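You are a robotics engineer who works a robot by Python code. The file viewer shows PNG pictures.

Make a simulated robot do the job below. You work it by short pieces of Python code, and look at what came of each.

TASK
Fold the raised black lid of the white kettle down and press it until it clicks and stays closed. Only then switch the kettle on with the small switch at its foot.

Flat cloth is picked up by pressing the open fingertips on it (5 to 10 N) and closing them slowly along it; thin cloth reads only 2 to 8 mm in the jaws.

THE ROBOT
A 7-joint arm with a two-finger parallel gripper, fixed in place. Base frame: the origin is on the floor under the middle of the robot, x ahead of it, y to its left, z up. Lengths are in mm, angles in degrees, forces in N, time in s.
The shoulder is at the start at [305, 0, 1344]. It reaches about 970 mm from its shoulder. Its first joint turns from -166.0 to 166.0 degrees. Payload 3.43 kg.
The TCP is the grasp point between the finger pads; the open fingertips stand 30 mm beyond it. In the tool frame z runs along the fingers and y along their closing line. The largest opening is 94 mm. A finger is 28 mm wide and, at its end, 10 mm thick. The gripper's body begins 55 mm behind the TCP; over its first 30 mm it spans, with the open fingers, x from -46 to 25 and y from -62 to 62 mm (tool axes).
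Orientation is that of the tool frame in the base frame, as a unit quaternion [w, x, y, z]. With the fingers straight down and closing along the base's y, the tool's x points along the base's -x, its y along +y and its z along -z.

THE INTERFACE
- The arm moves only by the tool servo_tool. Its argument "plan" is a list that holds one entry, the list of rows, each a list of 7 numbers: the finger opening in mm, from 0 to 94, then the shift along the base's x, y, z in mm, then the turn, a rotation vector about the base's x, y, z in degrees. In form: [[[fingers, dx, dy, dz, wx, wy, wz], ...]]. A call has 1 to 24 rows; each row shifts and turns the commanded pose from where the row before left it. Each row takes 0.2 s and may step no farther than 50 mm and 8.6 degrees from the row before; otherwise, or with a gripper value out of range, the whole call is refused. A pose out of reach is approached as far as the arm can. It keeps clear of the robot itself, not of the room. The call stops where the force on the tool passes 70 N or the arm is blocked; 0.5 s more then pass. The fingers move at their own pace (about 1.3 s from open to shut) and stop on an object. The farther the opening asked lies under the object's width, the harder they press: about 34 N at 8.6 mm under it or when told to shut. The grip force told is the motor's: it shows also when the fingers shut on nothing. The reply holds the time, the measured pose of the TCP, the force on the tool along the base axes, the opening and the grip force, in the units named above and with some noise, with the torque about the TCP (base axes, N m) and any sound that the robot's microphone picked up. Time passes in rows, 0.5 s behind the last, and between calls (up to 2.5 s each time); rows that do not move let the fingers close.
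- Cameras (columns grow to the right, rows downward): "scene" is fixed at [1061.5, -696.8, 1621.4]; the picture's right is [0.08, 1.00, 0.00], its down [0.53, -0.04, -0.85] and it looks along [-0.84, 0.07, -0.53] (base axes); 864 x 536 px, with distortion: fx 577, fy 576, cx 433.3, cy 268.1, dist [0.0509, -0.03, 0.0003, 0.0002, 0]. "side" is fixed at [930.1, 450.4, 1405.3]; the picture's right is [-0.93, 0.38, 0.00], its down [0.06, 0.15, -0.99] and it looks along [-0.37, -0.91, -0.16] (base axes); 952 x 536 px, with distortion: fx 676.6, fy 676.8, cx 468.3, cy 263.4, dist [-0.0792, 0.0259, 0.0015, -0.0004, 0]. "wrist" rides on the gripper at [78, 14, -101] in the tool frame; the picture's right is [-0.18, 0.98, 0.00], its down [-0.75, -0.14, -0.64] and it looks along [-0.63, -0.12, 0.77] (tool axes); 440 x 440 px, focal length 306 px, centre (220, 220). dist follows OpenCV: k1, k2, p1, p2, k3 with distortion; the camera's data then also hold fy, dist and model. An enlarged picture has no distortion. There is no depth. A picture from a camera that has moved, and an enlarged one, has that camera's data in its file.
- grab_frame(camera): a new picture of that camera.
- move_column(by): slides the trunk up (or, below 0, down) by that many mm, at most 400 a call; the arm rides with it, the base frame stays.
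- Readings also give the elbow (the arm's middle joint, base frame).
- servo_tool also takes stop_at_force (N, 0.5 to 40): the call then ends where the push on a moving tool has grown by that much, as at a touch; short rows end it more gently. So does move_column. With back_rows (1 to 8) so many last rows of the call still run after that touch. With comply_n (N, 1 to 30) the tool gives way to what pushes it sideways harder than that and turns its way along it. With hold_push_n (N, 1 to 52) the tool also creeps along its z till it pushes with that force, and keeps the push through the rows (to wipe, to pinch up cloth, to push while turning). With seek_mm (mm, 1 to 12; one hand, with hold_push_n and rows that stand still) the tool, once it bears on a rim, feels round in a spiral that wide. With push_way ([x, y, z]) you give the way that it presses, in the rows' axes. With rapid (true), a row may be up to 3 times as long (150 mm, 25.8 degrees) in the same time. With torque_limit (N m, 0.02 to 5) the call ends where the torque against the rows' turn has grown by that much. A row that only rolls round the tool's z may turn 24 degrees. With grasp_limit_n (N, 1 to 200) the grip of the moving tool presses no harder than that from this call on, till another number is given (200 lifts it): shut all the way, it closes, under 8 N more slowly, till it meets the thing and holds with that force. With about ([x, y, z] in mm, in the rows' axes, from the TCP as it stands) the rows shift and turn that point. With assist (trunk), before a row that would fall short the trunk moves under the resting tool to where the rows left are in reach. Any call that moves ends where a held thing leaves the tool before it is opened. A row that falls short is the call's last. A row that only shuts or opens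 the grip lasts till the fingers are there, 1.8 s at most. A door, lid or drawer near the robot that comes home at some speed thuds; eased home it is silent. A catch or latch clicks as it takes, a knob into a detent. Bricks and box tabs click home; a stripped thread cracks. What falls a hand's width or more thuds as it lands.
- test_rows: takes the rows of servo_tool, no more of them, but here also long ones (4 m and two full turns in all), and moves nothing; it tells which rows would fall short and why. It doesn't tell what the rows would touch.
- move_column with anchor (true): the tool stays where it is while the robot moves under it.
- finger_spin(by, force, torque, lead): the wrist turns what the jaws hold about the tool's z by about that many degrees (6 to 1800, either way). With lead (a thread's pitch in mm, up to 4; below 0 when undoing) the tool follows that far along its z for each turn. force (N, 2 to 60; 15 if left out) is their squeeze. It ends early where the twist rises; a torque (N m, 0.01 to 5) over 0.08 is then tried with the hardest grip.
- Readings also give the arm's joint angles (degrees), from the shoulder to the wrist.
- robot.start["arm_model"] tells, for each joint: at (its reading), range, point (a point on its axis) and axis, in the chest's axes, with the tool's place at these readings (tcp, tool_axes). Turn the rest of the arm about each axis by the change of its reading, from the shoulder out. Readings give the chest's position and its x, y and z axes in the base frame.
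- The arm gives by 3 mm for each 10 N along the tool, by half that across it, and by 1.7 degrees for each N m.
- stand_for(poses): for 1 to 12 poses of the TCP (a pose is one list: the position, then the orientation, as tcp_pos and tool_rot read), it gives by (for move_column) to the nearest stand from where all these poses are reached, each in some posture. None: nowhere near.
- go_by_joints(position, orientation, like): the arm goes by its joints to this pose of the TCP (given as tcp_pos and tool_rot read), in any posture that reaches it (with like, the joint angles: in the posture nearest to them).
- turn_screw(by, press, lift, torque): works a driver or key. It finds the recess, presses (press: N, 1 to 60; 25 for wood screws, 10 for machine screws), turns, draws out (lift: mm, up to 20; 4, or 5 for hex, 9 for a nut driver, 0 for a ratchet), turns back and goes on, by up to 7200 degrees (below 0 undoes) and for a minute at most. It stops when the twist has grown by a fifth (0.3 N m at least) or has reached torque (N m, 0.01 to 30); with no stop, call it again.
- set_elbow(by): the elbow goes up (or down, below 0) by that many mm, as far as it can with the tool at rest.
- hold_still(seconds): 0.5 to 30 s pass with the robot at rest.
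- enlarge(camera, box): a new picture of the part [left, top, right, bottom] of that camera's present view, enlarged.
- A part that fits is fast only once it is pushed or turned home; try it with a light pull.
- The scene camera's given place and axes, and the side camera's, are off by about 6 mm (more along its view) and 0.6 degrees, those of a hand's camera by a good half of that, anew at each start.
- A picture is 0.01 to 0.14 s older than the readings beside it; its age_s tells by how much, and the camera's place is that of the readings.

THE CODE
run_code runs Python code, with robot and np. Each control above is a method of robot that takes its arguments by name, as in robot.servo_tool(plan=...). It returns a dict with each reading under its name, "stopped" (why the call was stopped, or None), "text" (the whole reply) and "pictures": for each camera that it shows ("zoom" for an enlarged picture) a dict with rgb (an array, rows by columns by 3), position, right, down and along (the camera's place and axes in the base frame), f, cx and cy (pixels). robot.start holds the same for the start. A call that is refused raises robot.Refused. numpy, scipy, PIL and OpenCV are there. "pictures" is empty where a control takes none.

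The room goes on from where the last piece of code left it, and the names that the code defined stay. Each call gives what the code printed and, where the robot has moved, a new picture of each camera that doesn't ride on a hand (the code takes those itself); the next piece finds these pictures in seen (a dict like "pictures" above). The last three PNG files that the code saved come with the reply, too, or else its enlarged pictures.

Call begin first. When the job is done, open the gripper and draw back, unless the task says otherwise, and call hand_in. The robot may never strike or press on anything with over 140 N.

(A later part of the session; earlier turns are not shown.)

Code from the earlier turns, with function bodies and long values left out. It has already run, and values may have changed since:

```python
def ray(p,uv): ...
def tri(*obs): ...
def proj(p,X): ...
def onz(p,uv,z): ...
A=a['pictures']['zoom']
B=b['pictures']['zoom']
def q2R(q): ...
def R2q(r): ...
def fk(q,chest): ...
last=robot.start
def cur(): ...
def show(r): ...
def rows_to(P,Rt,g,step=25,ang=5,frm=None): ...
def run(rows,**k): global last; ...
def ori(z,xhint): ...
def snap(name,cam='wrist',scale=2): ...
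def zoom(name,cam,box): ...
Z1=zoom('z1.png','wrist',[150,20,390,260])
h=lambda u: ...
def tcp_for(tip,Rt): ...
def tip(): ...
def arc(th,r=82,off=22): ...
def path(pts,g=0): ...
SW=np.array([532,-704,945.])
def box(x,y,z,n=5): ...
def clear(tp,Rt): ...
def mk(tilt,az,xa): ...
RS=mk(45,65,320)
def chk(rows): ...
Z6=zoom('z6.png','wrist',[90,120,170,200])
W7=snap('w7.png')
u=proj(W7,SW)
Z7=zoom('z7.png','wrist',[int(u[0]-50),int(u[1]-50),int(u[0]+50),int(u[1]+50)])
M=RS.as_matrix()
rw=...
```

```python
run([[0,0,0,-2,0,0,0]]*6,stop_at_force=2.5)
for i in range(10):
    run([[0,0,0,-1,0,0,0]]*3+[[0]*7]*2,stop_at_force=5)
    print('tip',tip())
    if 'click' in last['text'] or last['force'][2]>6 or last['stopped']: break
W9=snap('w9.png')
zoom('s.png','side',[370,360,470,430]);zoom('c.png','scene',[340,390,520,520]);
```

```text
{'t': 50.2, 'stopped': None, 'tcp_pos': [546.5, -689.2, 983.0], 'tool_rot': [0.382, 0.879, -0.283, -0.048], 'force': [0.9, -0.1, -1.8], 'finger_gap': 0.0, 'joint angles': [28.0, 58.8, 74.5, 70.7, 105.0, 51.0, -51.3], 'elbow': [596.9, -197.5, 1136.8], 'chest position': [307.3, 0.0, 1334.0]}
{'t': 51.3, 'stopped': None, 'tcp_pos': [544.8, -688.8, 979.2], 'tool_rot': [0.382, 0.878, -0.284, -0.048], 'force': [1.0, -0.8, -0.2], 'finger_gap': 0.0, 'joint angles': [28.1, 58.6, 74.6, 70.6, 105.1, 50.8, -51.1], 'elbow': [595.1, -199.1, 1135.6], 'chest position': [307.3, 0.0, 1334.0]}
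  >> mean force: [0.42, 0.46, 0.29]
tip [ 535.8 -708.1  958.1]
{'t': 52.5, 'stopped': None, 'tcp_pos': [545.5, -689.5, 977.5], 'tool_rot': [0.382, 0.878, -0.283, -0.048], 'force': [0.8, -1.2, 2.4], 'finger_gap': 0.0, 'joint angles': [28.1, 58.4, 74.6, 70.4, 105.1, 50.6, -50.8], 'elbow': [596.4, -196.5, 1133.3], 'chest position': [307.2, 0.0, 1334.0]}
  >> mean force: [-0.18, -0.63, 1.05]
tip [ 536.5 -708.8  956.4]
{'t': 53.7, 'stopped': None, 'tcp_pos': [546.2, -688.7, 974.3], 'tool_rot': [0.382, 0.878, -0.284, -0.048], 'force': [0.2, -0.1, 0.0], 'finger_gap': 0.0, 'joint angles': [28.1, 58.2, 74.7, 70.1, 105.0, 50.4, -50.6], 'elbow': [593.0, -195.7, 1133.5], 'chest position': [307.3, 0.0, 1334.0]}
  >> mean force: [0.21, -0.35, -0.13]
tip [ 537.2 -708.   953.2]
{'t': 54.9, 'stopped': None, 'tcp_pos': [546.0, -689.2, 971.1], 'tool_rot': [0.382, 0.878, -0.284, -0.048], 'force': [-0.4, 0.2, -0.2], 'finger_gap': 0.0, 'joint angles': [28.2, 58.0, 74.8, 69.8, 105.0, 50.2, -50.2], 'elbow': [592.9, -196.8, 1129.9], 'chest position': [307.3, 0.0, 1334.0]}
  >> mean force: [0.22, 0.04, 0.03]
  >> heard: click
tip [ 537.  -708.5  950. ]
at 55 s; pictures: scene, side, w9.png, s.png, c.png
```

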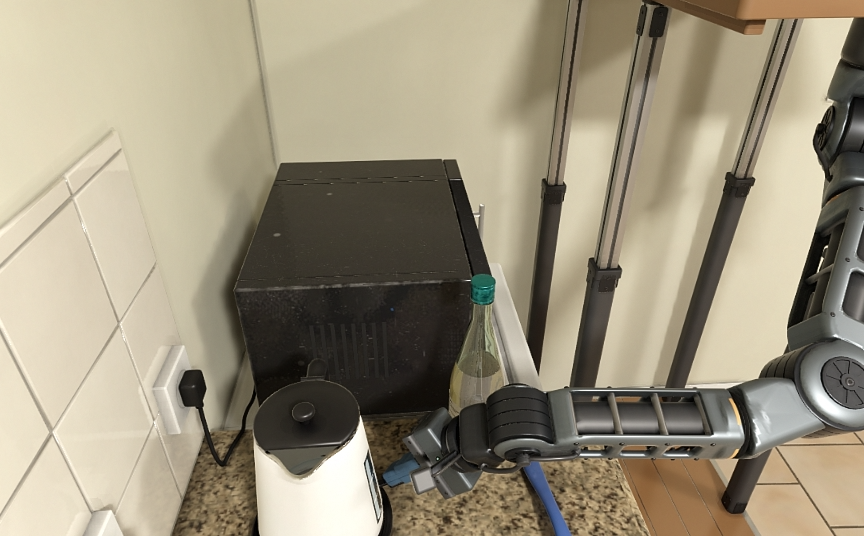

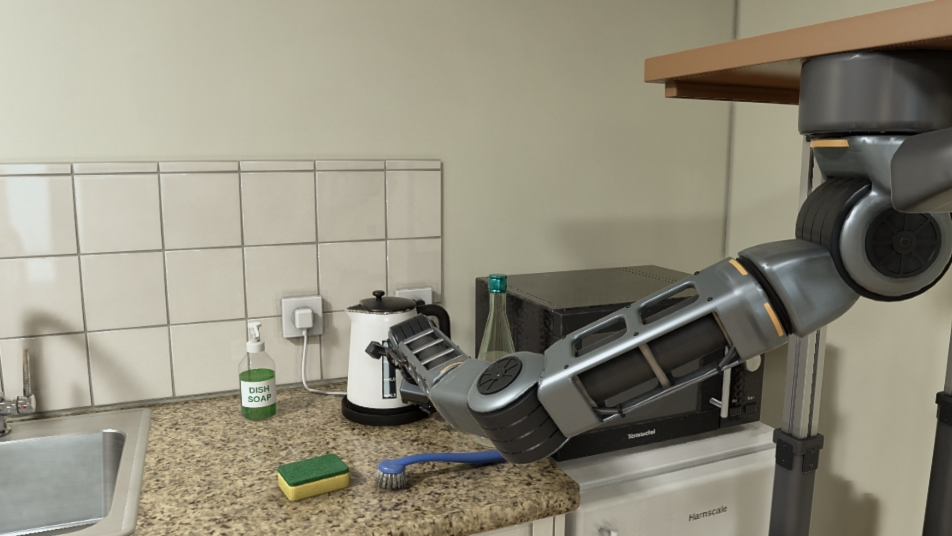

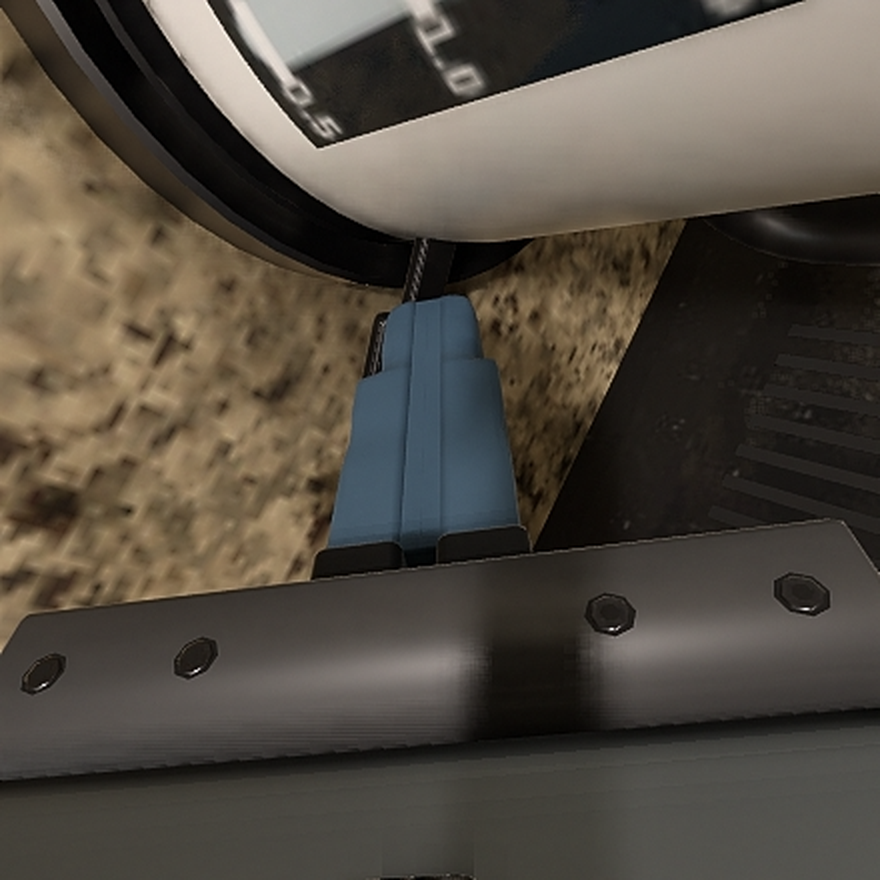

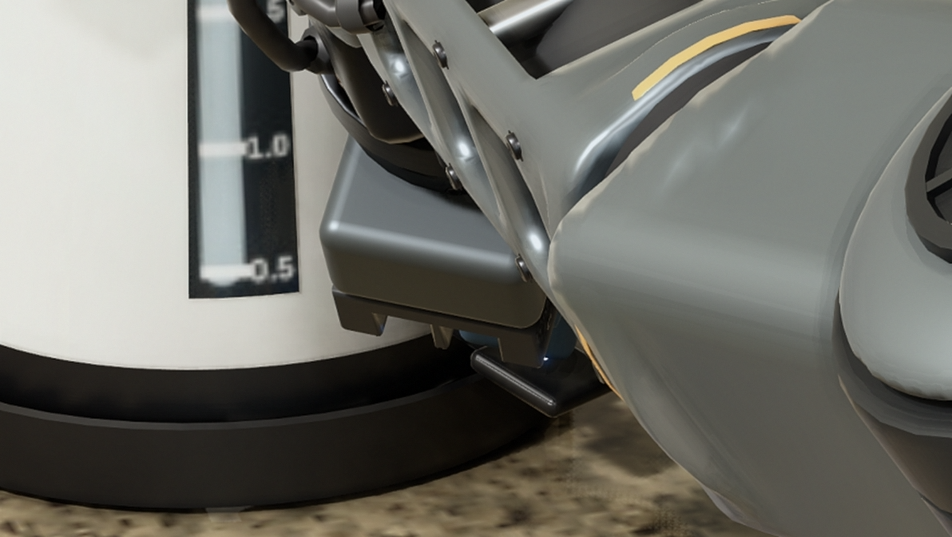

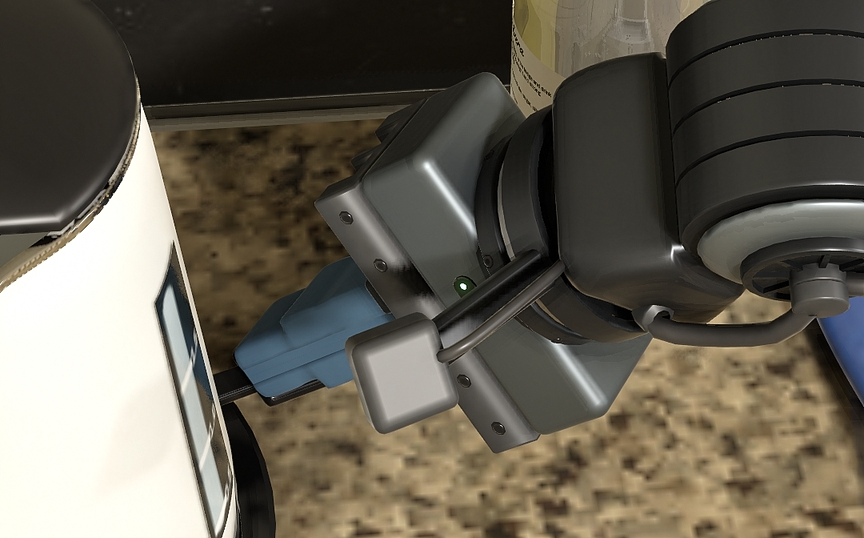

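```python
run(rows_to(tcp_for([536.5,-709,975],RS),RS,0,step=8))
run(rows_to(tcp_for([550,-685,1000],RS),RS,0,step=10))
run(rows_to(tcp_for([580,-660,1060],RS),RS,0,step=15))
W10=snap('w10.png')
u=proj(W10,SW)
Z10=zoom('z10.png','wrist',[int(u[0]-50),int(u[1]-50),int(u[0]+50),int(u[1]+50)])
```

```text
{'t': 56.2, 'stopped': None, 'tcp_pos': [544.8, -689.3, 996.2], 'tool_rot': [0.377, 0.88, -0.284, -0.045], 'force': [-0.1, 0.5, 0.3], 'finger_gap': 0.0, 'joint angles': [28.0, 59.5, 75.0, 71.4, 105.3, 51.4, -52.5], 'elbow': [596.9, -198.5, 1147.3], 'chest position': [307.4, 0.5, 1342.5]}
{'t': 57.2, 'stopped': None, 'tcp_pos': [558.1, -664.5, 1022.5], 'tool_rot': [0.378, 0.88, -0.282, -0.05], 'force': [0.4, 0.3, -0.3], 'finger_gap': 0.0, 'joint angles': [23.3, 60.2, 75.2, 77.1, 104.8, 54.4, -54.2], 'elbow': [618.1, -175.8, 1155.0], 'chest position': [307.4, 0.6, 1342.6]}
{'t': 58.6, 'stopped': None, 'tcp_pos': [590.2, -643.2, 1080.1], 'tool_rot': [0.381, 0.878, -0.284, -0.046], 'force': [0.2, 0.2, 0.3], 'finger_gap': 0.0, 'joint angles': [18.8, 63.7, 73.4, 82.1, 102.0, 58.8, -55.1], 'elbow': [639.0, -154.3, 1177.0], 'chest position': [307.5, 0.7, 1342.5]}
at 59 s; pictures: scene, side, w10.png, z10.png
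```

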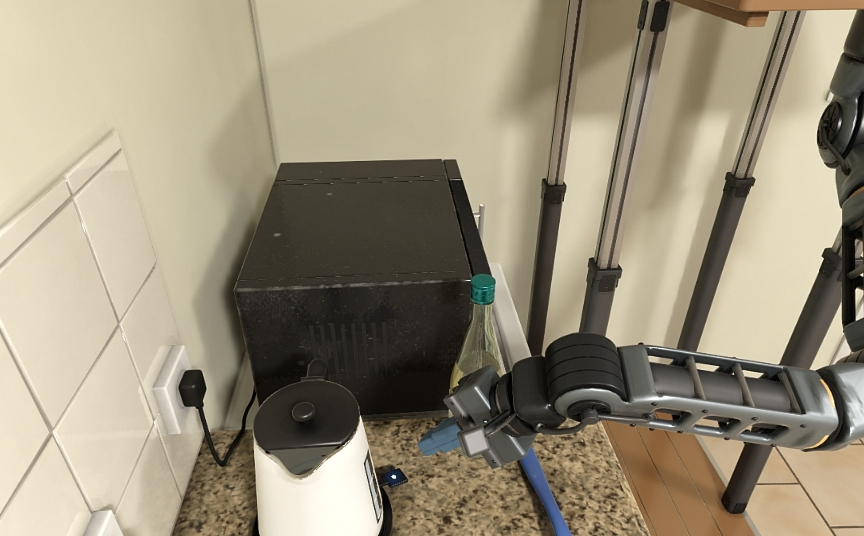

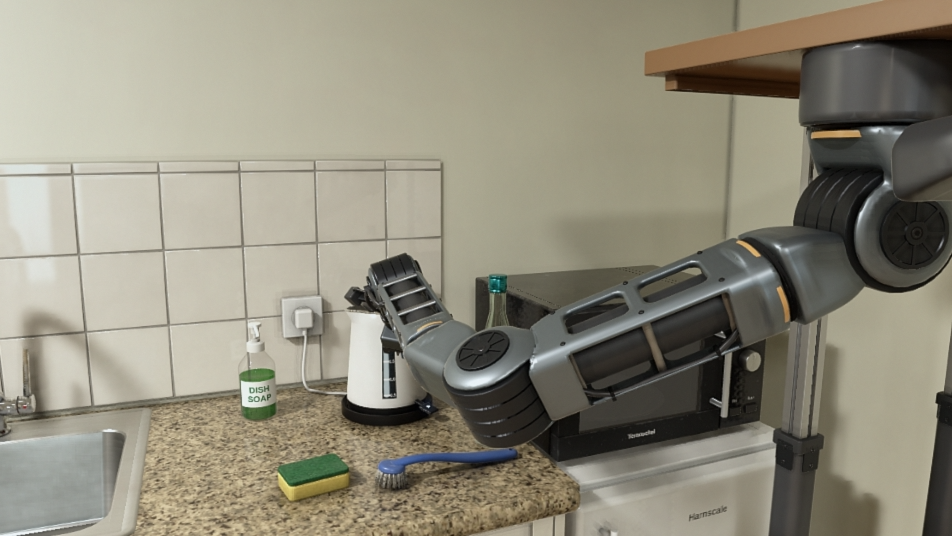

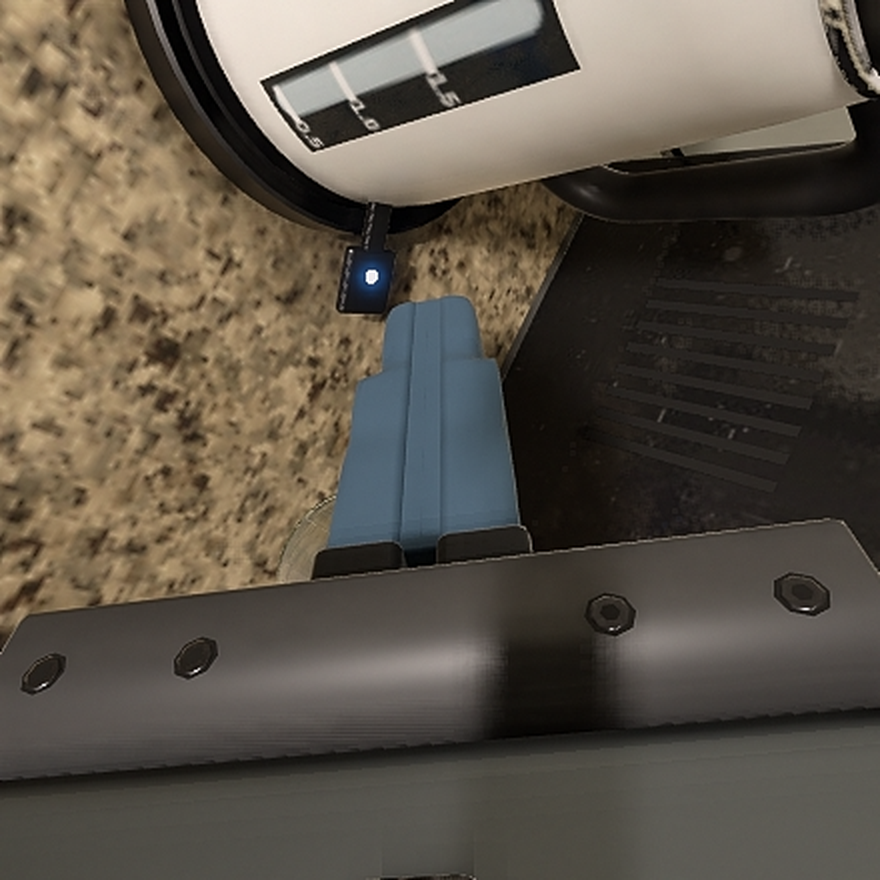

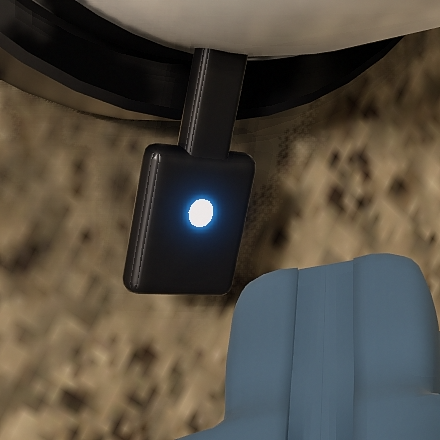

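```python
run(rows_to(tcp_for([630,-640,1220],RS),RS,0,step=20))
run(rows_to(tcp_for([630,-620,1350],RS),RS,0,step=20))
run([[94,0,0,0,0,0,0]])
print(robot.hold_still(seconds=2)['text'])
zoom('s.png','side',[320,230,480,440]);zoom('c.png','scene',[220,300,460,536]);
```

```text
{'t': 60.7, 'stopped': None, 'tcp_pos': [639.0, -620.3, 1241.7], 'tool_rot': [0.382, 0.878, -0.283, -0.047], 'force': [-0.5, 0.4, -0.1], 'finger_gap': 0.0, 'joint angles': [17.0, 76.4, 64.9, 81.8, 91.5, 69.9, -56.7], 'elbow': [670.3, -149.2, 1265.9], 'chest position': [307.5, 0.7, 1342.3]}
{'t': 62.4, 'stopped': None, 'tcp_pos': [639.5, -600.4, 1371.2], 'tool_rot': [0.378, 0.88, -0.282, -0.047], 'force': [1.0, 0.9, 0.0], 'finger_gap': 0.0, 'joint angles': [17.8, 86.8, 58.3, 79.5, 85.0, 78.1, -60.6], 'elbow': [680.7, -155.4, 1343.4], 'chest position': [306.6, -0.2, 1345.4]}
{'t': 64.1, 'stopped': None, 'tcp_pos': [639.1, -600.7, 1370.9], 'tool_rot': [0.376, 0.881, -0.284, -0.046], 'force': [-0.2, 0.6, 0.4], 'finger_gap': 93.4, 'joint angles': [17.8, 86.9, 58.4, 79.6, 85.0, 78.1, -60.6], 'elbow': [680.7, -155.4, 1343.4], 'chest position': [306.6, -0.2, 1345.4]}
  >> mean force: [-0.13, 0.12, -0.03]
t: 66.1
tcp_pos: [639.2, -600.6, 1370.9]
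tool_rot: [0.376, 0.881, -0.284, -0.046]
force: [-0.4, 0.3, -0.5]
mean force: [-0.12, 0.04, -0.15]
wrist_torque: [-0.01, 0.0, -0.01]
finger_gap: 93.4
gripper_force: 0.0
joint angles: [17.8, 86.9, 58.4, 79.6, 85.0, 78.1, -60.6]
elbow: [680.7, -155.4, 1343.4]
trunk travel left (down, up): [-459.0, 31.0]
chest position: [306.6, -0.2, 1345.4]
chest axes: [[1.0, 0.0, -0.0016], [0.0, 1.0, 0.0006], [0.0016, -0.0006, 1.0]]
at 66 s; pictures: scene, side, s.png, c.png
```

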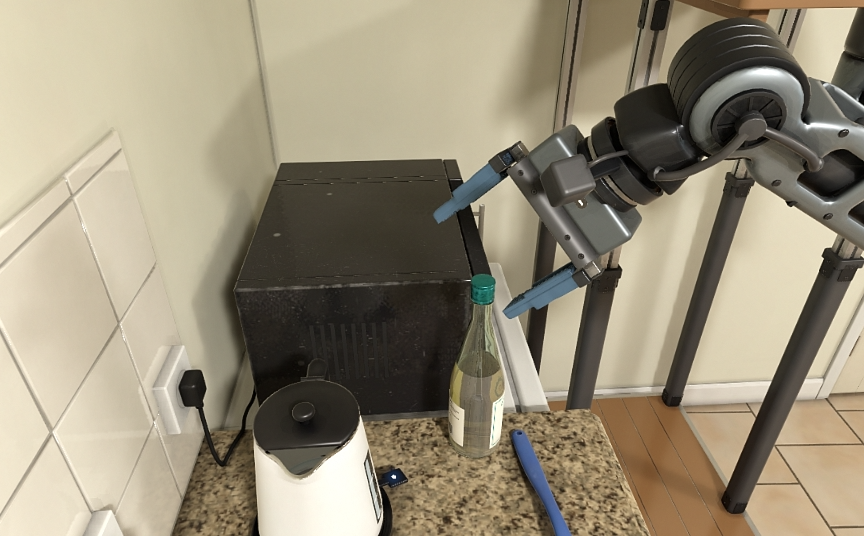

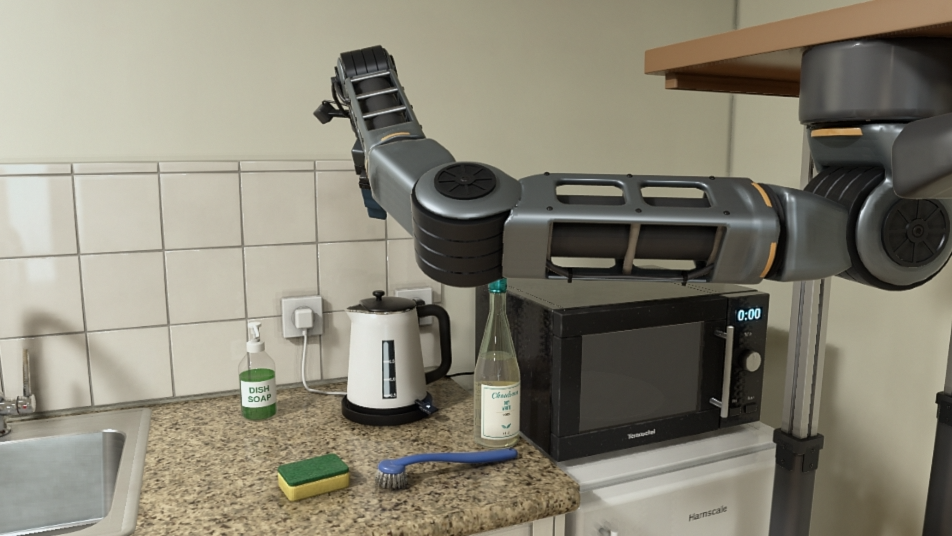

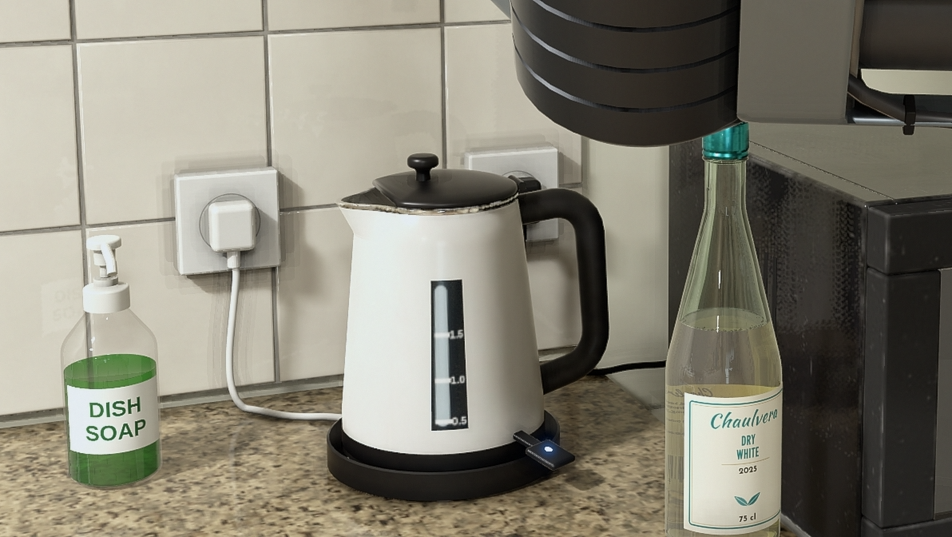

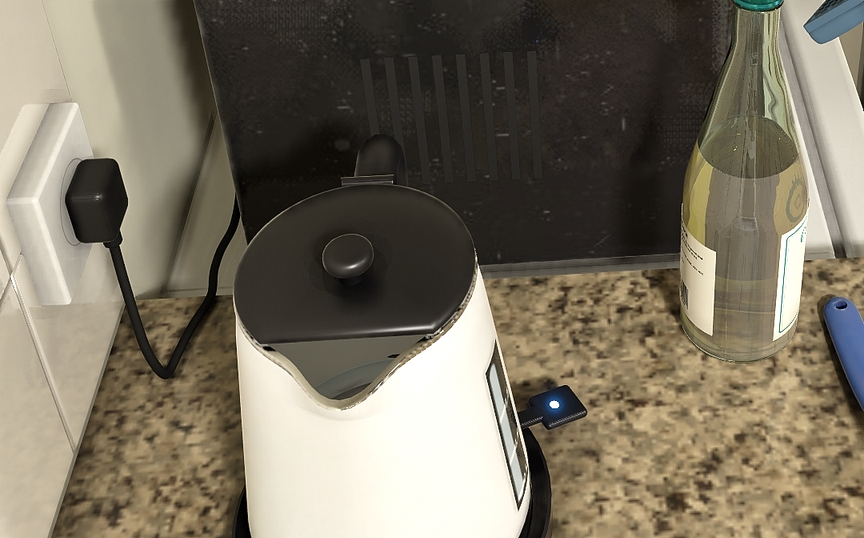

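Request:
hand_in()

```text
Handed in.
```

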